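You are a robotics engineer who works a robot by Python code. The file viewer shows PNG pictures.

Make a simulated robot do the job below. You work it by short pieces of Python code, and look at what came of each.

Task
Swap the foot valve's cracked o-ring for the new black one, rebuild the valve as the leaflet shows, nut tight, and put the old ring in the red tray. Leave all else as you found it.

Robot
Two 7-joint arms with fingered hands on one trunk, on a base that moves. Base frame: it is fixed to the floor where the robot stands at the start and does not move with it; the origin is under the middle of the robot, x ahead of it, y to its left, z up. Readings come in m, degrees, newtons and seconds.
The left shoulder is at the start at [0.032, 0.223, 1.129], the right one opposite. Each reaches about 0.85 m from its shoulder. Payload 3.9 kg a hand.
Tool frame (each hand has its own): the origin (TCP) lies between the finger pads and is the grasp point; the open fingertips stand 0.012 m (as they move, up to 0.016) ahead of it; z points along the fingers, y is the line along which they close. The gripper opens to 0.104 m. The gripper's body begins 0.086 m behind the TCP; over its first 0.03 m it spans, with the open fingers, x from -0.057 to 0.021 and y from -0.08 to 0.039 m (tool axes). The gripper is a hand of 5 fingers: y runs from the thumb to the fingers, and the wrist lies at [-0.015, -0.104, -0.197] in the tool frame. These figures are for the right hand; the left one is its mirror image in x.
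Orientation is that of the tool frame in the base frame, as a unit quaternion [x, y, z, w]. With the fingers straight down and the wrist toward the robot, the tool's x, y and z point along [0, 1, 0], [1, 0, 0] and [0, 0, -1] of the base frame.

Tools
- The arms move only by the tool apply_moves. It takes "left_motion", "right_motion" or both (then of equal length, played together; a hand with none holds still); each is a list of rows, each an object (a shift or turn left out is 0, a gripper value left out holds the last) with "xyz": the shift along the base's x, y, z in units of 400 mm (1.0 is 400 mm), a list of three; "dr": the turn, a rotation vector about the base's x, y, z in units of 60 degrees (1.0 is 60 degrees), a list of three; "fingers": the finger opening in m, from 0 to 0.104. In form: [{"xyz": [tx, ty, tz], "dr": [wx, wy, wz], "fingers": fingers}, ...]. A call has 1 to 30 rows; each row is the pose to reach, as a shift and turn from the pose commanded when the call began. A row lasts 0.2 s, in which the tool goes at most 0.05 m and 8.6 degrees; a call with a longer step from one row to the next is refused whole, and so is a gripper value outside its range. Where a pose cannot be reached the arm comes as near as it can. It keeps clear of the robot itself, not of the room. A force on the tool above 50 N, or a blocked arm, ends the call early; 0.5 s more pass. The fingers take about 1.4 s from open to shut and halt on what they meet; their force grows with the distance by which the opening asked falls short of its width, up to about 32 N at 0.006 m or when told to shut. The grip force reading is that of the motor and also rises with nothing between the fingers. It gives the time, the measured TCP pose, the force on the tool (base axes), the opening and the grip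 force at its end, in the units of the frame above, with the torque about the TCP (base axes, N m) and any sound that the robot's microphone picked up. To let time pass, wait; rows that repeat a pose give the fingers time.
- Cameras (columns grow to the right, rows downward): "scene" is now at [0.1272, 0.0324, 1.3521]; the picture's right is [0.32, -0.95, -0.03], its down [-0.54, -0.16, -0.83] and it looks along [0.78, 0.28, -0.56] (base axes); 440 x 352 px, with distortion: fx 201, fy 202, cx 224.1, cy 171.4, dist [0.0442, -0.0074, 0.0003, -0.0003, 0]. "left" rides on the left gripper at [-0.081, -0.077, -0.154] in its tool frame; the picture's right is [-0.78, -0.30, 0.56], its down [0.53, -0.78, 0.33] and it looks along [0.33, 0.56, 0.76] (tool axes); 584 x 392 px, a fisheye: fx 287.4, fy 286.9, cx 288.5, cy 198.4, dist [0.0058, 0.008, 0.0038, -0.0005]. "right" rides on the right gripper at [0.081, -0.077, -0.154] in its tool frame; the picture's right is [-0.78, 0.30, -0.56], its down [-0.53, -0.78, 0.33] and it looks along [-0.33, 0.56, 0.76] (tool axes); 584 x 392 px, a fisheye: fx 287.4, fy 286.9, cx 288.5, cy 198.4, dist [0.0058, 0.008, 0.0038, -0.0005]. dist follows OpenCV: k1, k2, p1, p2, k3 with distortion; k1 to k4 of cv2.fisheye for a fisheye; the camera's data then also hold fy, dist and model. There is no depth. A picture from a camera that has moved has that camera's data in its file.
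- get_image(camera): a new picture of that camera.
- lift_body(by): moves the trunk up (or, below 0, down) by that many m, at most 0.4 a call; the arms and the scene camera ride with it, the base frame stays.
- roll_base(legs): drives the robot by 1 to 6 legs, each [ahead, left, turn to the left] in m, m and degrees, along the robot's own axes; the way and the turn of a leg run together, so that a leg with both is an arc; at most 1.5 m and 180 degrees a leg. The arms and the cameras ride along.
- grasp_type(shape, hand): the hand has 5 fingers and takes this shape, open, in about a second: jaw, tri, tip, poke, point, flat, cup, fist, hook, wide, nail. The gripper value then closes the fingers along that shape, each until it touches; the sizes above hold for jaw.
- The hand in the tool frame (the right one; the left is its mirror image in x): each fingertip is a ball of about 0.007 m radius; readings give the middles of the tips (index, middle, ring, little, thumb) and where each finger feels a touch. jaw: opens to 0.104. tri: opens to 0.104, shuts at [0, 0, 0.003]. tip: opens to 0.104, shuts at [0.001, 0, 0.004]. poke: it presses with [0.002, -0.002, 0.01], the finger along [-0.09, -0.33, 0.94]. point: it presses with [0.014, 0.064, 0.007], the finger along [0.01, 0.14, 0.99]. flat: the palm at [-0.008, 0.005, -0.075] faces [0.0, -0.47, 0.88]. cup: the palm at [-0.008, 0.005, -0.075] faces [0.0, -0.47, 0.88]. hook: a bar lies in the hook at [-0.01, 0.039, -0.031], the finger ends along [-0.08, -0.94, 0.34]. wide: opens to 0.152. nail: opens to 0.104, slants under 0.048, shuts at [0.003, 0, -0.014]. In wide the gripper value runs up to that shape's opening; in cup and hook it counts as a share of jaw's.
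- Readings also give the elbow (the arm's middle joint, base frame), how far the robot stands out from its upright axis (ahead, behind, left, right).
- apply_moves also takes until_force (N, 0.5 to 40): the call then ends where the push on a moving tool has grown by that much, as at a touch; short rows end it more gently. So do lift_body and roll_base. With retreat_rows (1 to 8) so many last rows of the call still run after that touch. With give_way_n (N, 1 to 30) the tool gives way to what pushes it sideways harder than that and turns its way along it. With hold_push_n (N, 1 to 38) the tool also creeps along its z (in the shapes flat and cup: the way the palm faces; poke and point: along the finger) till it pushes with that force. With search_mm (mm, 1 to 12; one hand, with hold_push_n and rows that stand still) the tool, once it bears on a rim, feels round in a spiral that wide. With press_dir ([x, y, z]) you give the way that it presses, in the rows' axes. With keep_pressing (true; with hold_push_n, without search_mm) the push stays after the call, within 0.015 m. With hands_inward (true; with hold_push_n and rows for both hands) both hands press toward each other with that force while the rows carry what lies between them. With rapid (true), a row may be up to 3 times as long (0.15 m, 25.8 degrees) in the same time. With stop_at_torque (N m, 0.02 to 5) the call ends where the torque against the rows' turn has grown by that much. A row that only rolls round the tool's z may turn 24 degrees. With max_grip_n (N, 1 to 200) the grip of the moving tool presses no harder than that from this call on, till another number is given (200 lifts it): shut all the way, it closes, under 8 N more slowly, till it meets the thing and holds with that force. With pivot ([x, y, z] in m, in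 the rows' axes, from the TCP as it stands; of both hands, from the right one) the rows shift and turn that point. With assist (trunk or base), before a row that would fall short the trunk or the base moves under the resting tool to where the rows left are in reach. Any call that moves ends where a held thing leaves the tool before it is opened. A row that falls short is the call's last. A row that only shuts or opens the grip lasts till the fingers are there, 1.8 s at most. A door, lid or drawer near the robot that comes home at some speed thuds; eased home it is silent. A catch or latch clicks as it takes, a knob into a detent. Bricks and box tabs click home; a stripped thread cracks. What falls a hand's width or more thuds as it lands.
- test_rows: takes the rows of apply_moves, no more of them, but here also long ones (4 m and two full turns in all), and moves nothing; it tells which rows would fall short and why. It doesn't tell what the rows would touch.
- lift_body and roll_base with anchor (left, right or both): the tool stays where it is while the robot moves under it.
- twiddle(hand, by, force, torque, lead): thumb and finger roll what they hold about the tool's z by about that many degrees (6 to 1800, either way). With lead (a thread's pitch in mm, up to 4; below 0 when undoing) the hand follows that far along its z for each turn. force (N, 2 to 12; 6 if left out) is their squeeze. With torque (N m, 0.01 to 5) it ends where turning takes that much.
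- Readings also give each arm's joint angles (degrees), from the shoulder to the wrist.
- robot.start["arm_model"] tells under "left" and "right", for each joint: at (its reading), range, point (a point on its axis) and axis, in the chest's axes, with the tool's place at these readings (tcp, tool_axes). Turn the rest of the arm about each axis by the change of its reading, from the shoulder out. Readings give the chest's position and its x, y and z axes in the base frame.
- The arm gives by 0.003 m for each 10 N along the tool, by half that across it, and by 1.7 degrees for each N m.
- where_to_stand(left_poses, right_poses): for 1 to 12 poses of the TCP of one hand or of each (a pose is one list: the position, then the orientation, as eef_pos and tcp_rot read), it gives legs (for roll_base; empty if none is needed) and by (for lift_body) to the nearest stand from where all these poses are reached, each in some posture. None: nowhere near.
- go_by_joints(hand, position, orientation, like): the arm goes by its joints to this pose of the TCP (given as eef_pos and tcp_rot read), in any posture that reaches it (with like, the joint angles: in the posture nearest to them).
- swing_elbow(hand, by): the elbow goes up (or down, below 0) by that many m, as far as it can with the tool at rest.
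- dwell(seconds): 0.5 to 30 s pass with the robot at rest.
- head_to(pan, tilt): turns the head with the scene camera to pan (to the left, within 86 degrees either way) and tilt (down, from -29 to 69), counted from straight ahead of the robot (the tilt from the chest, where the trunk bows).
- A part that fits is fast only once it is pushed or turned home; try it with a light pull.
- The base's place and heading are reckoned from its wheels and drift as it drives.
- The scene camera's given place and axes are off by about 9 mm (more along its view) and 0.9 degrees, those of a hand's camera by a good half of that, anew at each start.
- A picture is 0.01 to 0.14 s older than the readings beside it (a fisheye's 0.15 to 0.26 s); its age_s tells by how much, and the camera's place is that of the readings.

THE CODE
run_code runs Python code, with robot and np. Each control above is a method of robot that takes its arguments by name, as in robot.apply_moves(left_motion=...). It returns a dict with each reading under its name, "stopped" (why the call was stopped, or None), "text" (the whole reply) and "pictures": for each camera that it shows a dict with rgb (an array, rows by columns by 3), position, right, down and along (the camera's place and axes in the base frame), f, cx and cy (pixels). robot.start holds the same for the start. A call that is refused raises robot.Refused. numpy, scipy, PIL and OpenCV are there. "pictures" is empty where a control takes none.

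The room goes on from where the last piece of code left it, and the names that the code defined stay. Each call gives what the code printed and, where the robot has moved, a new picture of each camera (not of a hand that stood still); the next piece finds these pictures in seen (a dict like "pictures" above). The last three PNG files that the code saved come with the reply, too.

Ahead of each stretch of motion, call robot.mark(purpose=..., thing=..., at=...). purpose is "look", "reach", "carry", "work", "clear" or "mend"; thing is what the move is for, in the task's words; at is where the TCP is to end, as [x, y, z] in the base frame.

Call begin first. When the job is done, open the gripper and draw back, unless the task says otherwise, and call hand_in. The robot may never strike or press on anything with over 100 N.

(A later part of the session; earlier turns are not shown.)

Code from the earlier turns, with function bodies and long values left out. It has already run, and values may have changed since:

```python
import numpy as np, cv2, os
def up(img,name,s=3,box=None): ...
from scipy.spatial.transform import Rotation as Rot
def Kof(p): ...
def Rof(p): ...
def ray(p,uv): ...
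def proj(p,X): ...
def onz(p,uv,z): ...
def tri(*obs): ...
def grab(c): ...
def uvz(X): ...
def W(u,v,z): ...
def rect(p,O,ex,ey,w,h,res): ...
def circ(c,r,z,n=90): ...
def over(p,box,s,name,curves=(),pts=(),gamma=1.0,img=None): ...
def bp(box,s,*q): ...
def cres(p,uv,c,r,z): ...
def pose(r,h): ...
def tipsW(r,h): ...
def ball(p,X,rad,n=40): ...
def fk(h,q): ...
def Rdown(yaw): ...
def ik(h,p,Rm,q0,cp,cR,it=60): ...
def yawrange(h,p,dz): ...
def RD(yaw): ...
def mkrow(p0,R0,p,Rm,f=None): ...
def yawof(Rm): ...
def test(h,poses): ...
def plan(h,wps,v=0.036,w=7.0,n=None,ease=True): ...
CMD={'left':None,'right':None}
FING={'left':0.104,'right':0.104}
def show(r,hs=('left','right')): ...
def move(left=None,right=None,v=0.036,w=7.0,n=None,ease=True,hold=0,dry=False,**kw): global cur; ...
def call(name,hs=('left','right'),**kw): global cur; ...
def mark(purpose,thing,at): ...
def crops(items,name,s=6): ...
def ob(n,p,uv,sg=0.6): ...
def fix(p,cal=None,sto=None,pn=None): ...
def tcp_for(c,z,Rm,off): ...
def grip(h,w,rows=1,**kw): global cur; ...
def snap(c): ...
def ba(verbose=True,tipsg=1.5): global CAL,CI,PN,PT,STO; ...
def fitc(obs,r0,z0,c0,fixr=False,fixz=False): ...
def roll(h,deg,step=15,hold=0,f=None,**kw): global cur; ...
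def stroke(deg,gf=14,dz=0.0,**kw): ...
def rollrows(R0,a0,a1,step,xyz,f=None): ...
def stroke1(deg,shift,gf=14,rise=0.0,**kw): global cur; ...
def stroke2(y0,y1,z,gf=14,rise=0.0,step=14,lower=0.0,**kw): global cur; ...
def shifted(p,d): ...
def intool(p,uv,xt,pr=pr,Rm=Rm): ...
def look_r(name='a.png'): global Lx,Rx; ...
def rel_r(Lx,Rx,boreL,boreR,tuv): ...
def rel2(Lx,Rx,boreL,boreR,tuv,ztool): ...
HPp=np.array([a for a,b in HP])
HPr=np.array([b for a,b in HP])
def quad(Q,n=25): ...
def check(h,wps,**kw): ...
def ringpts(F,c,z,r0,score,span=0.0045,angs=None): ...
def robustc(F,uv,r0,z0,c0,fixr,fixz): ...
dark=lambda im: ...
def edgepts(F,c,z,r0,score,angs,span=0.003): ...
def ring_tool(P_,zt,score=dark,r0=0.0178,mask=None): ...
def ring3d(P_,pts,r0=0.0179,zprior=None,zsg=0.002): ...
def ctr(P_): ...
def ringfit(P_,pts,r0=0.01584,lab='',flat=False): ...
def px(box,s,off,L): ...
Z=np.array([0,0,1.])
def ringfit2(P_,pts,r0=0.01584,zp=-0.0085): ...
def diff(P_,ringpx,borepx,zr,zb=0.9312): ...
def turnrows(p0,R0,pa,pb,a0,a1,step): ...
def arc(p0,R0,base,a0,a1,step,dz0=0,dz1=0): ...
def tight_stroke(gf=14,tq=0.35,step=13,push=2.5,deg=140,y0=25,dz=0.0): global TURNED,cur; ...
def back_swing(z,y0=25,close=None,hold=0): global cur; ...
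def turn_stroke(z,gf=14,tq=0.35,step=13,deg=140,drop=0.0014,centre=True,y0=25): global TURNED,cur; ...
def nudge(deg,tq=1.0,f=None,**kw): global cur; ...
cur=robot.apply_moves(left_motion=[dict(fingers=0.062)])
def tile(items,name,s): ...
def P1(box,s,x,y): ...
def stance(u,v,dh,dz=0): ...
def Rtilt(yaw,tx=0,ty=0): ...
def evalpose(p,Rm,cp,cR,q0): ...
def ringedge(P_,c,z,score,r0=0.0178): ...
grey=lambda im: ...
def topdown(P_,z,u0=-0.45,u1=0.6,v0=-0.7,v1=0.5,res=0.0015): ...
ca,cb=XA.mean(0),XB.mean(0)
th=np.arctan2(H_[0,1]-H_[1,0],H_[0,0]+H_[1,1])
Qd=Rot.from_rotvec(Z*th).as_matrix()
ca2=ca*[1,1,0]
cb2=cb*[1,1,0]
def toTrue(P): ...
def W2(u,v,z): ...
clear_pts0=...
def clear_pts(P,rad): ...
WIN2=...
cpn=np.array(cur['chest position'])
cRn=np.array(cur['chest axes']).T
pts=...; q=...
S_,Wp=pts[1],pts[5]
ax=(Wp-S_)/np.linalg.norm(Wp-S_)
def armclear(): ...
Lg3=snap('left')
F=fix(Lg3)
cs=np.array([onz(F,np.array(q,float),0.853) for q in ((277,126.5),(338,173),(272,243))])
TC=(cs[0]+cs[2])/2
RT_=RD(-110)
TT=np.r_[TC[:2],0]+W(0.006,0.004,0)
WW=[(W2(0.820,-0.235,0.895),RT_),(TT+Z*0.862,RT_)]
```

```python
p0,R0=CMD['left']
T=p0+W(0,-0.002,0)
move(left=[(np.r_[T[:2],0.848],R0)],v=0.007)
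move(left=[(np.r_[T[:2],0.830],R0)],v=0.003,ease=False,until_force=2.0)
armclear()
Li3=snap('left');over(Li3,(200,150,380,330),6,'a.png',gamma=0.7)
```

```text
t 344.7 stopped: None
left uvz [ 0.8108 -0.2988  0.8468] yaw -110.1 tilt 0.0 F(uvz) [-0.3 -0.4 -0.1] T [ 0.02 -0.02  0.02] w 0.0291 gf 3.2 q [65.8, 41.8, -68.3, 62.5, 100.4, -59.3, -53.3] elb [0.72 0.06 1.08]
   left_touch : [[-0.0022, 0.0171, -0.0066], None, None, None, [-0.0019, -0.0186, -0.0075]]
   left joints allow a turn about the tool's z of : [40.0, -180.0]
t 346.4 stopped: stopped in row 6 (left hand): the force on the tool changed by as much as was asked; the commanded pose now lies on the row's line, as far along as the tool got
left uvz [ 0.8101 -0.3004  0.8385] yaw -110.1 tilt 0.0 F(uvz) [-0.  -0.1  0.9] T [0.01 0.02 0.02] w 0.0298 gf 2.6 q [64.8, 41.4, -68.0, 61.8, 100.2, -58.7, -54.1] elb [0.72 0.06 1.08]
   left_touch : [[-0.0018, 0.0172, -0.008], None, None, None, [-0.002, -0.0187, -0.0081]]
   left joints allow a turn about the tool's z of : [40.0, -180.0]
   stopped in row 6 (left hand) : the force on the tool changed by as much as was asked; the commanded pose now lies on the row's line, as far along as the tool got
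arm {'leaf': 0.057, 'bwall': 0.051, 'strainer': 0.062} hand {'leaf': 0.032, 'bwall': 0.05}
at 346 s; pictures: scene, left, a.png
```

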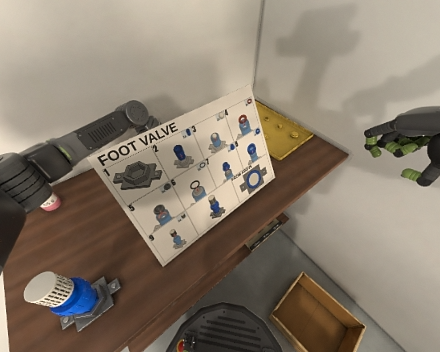

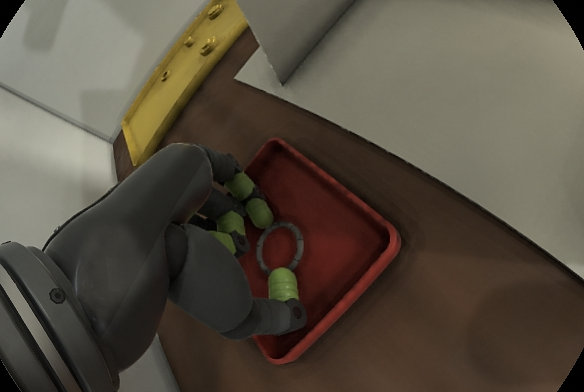

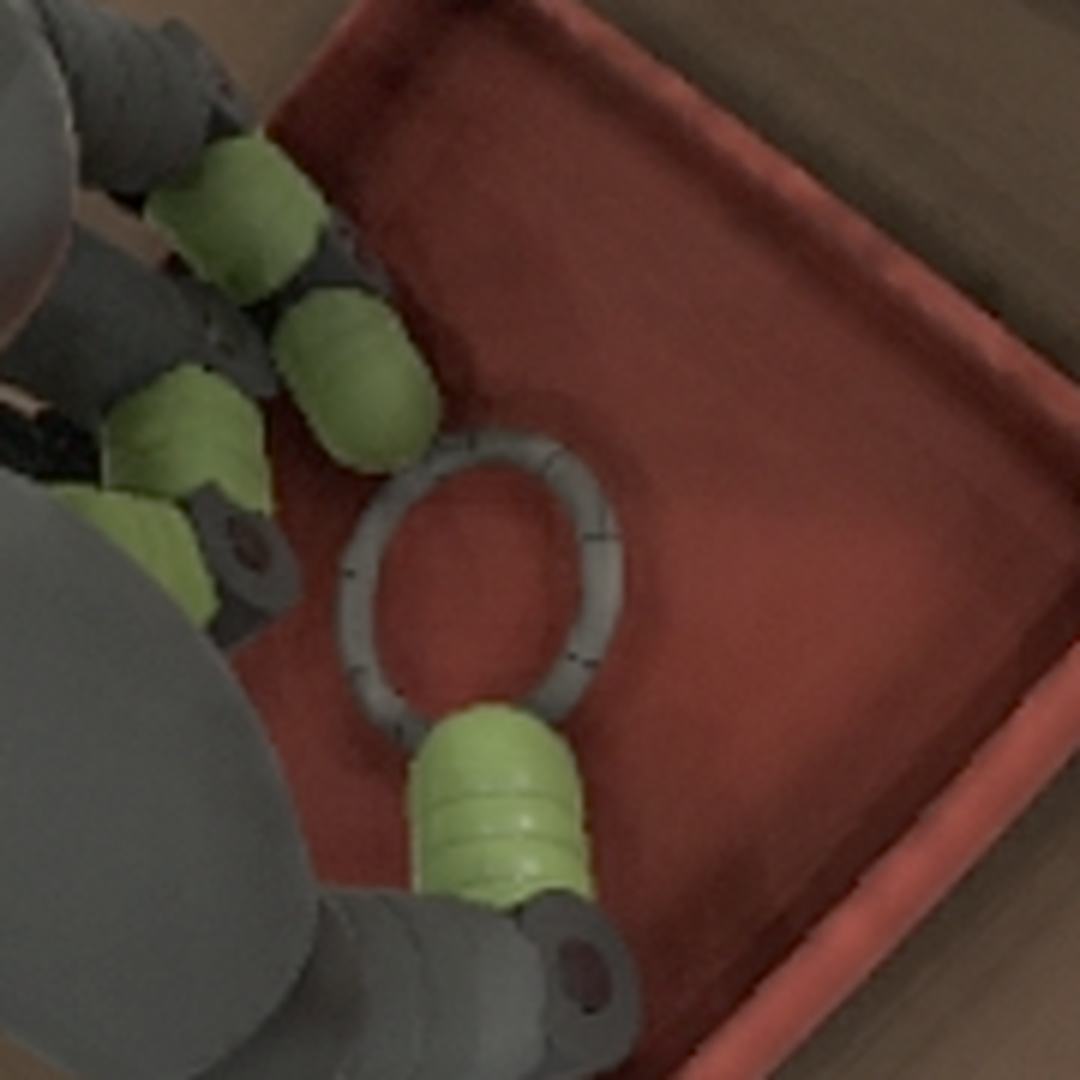

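```python
ENDP=W2(0.745,0.075,1.06)
mark('clear','cracked o-ring',ENDP)
rows=[dict(xyz=[0,0,0.0007/0.4]),dict(xyz=[0,0,0.0007/0.4],fingers=0.038),dict(xyz=[0,0,0.002/0.4]),dict(xyz=[0,0,0.008/0.4]),dict(xyz=[0,0,0.02/0.4]),dict(xyz=(W(0.003,0.004,0.036)/0.4).tolist()),dict(xyz=(W(0.005,0.012,0.048)/0.4).tolist())]
cur=robot.apply_moves(left_motion=rows);FING['left']=0.038;CMD['left']=None
show(cur,('left',));armclear()
Lj3=snap('left');over(Lj3,(200,150,380,330),6,'a.png',gamma=0.7)
WO=[(W2(0.820,-0.20,0.92),RD(-109)),(W2(0.818,-0.10,0.965),RD(-105)),(W2(0.79,0.01,1.025),RD(-92),0.038),(ENDP,RD(-80),0.07)]
check('left',WO,v=0.032);move(left=WO,v=0.032,dry=True)
```

```text
t 348.7 stopped: None
left uvz [ 0.8125 -0.2877  0.8869] yaw -110.1 tilt 0.1 F(uvz) [-0.5 -0.7  0.8] T [-0.   -0.01  0.01] w 0.0377 gf 0.2 q [67.9, 45.4, -66.5, 67.4, 99.9, -62.9, -50.0] elb [0.72 0.08 1.1 ]
   left joints allow a turn about the tool's z of : [50.0, -190.0]
arm {'leaf': 0.064, 'bwall': 0.047, 'strainer': 0.076} hand {'leaf': 0.038, 'bwall': 0.047}
{'leaf': (0.04, 0), 'bwall': (0.045, 3), 'arm-bwall': (0.045, 3)} elbow end [0.54 0.39 1.26]
15 rows; every row is in reach
left fingertips at the last pose, as now bent (base frame): [[0.473, 0.583, 1.074], [0.454, 0.608, 1.108], [0.459, 0.623, 1.116], [0.464, 0.633, 1.122], [0.428, 0.612, 1.075]]
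at 349 s; pictures: scene, left, a.png
```

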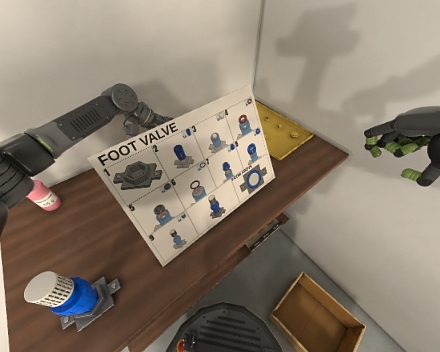

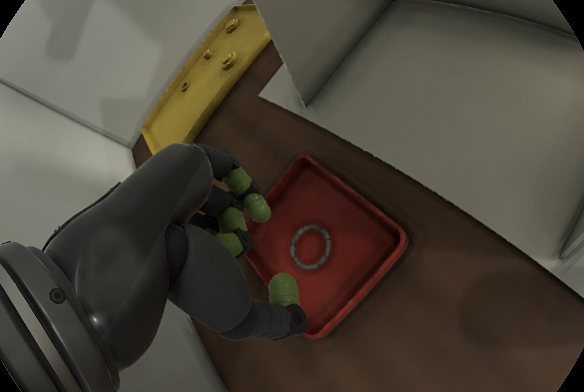

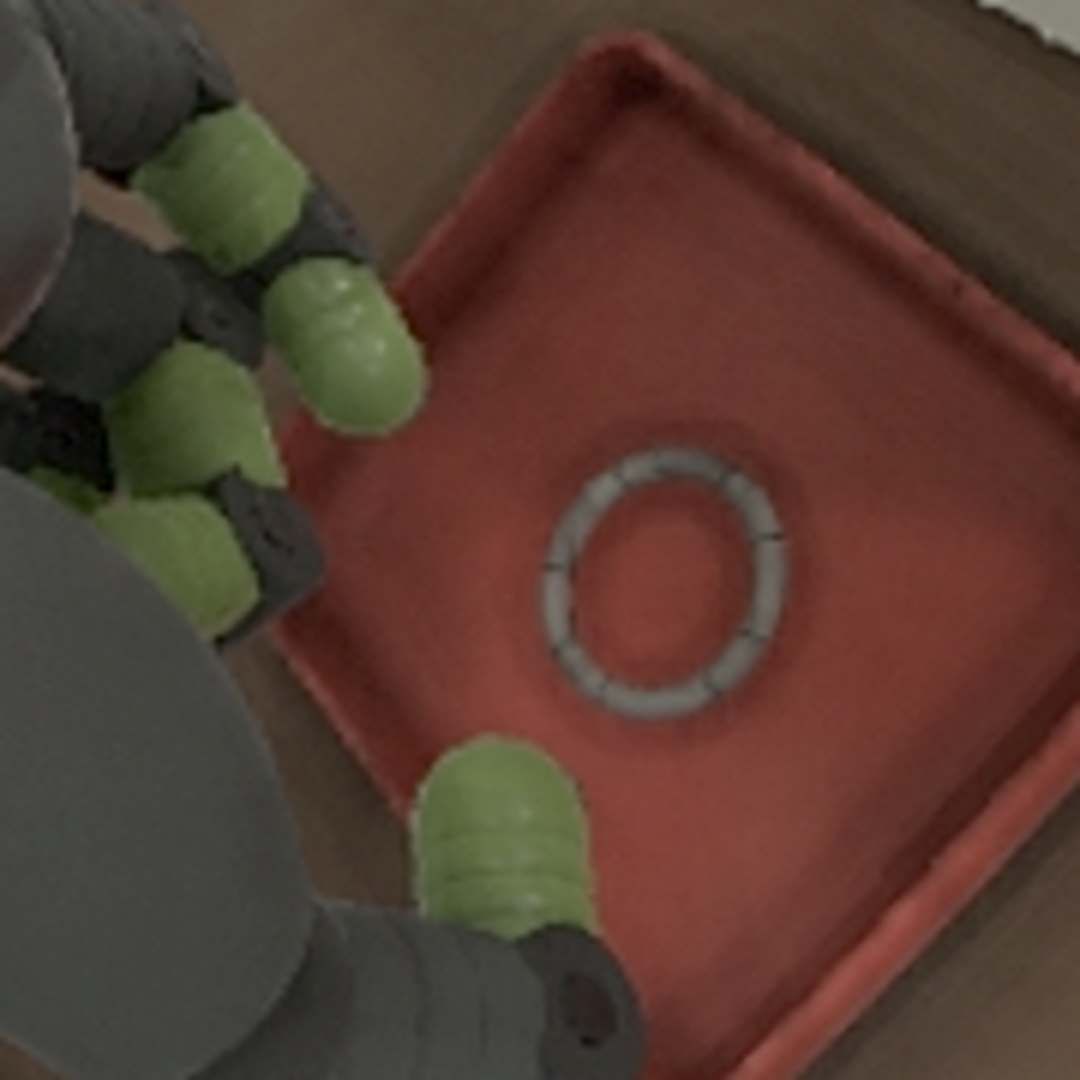

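```python
move(left=WO,v=0.032,hold=2)
armclear()
Lend=snap('left');Send=snap('scene')
up(Lend['rgb'],'a.png',2)
up(Send['rgb'],'b.png',8,(10,250,140,345))
```

```text
t 353.0 stopped: None
left uvz [0.7472 0.0621 1.0596] yaw -80.0 tilt 0.1 F(uvz) [-0.6  0.   0.5] T [ 0.01 -0.03  0.  ] w 0.0706 gf 0.1 q [68.5, 119.8, -63.1, 121.1, 122.4, -57.6, -33.6] elb [0.54 0.39 1.25]
   left_mean force : [-0.04, -0.1, 0.25]
   right_mean force : [-0.06, -0.04, -0.07]
   left joints allow a turn about the tool's z of : [90.0, -200.0]
arm {} hand {}
at 353 s; pictures: scene, left, a.png, b.png
```

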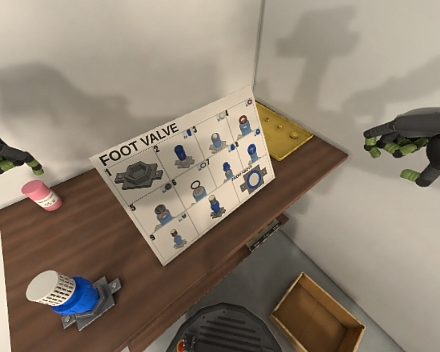

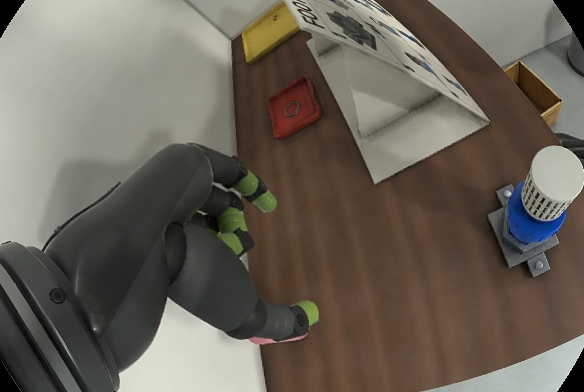

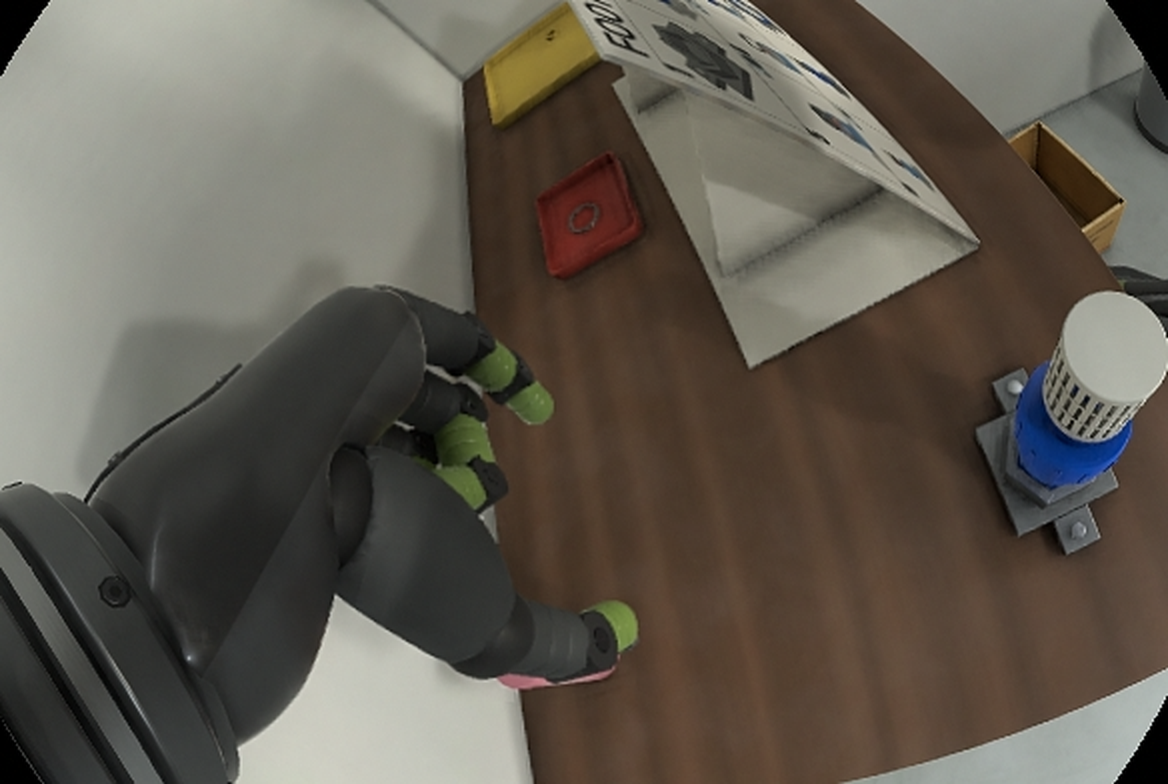

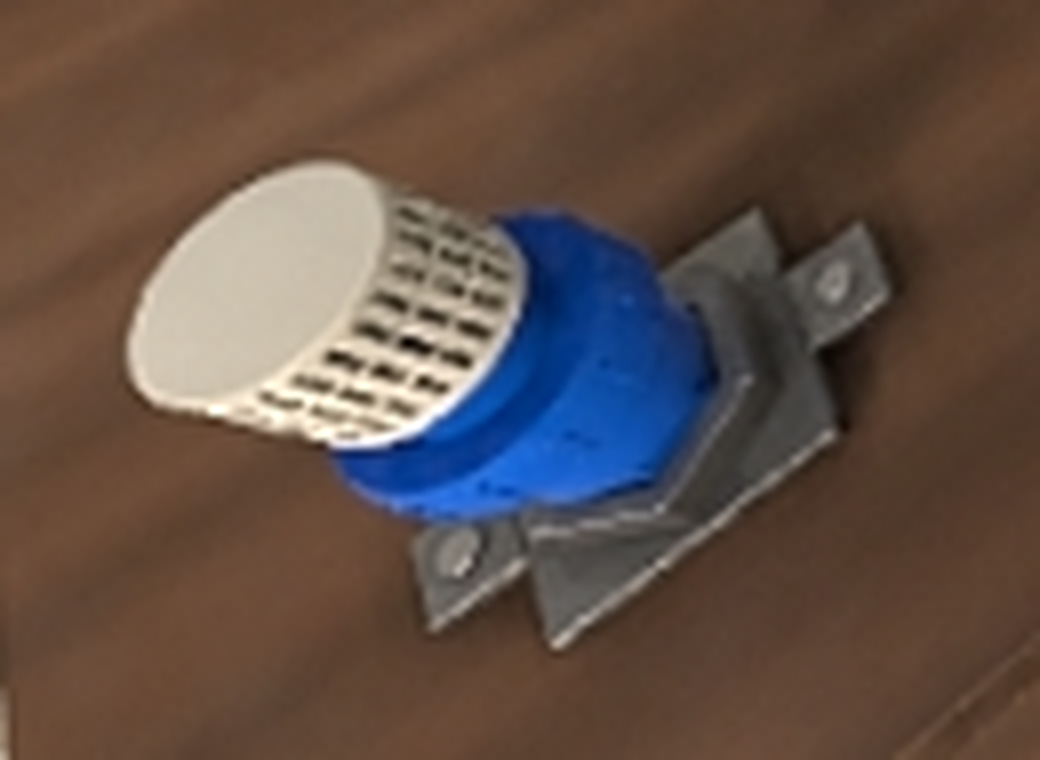

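Request:
hand_in()

```text
Handed in.
```

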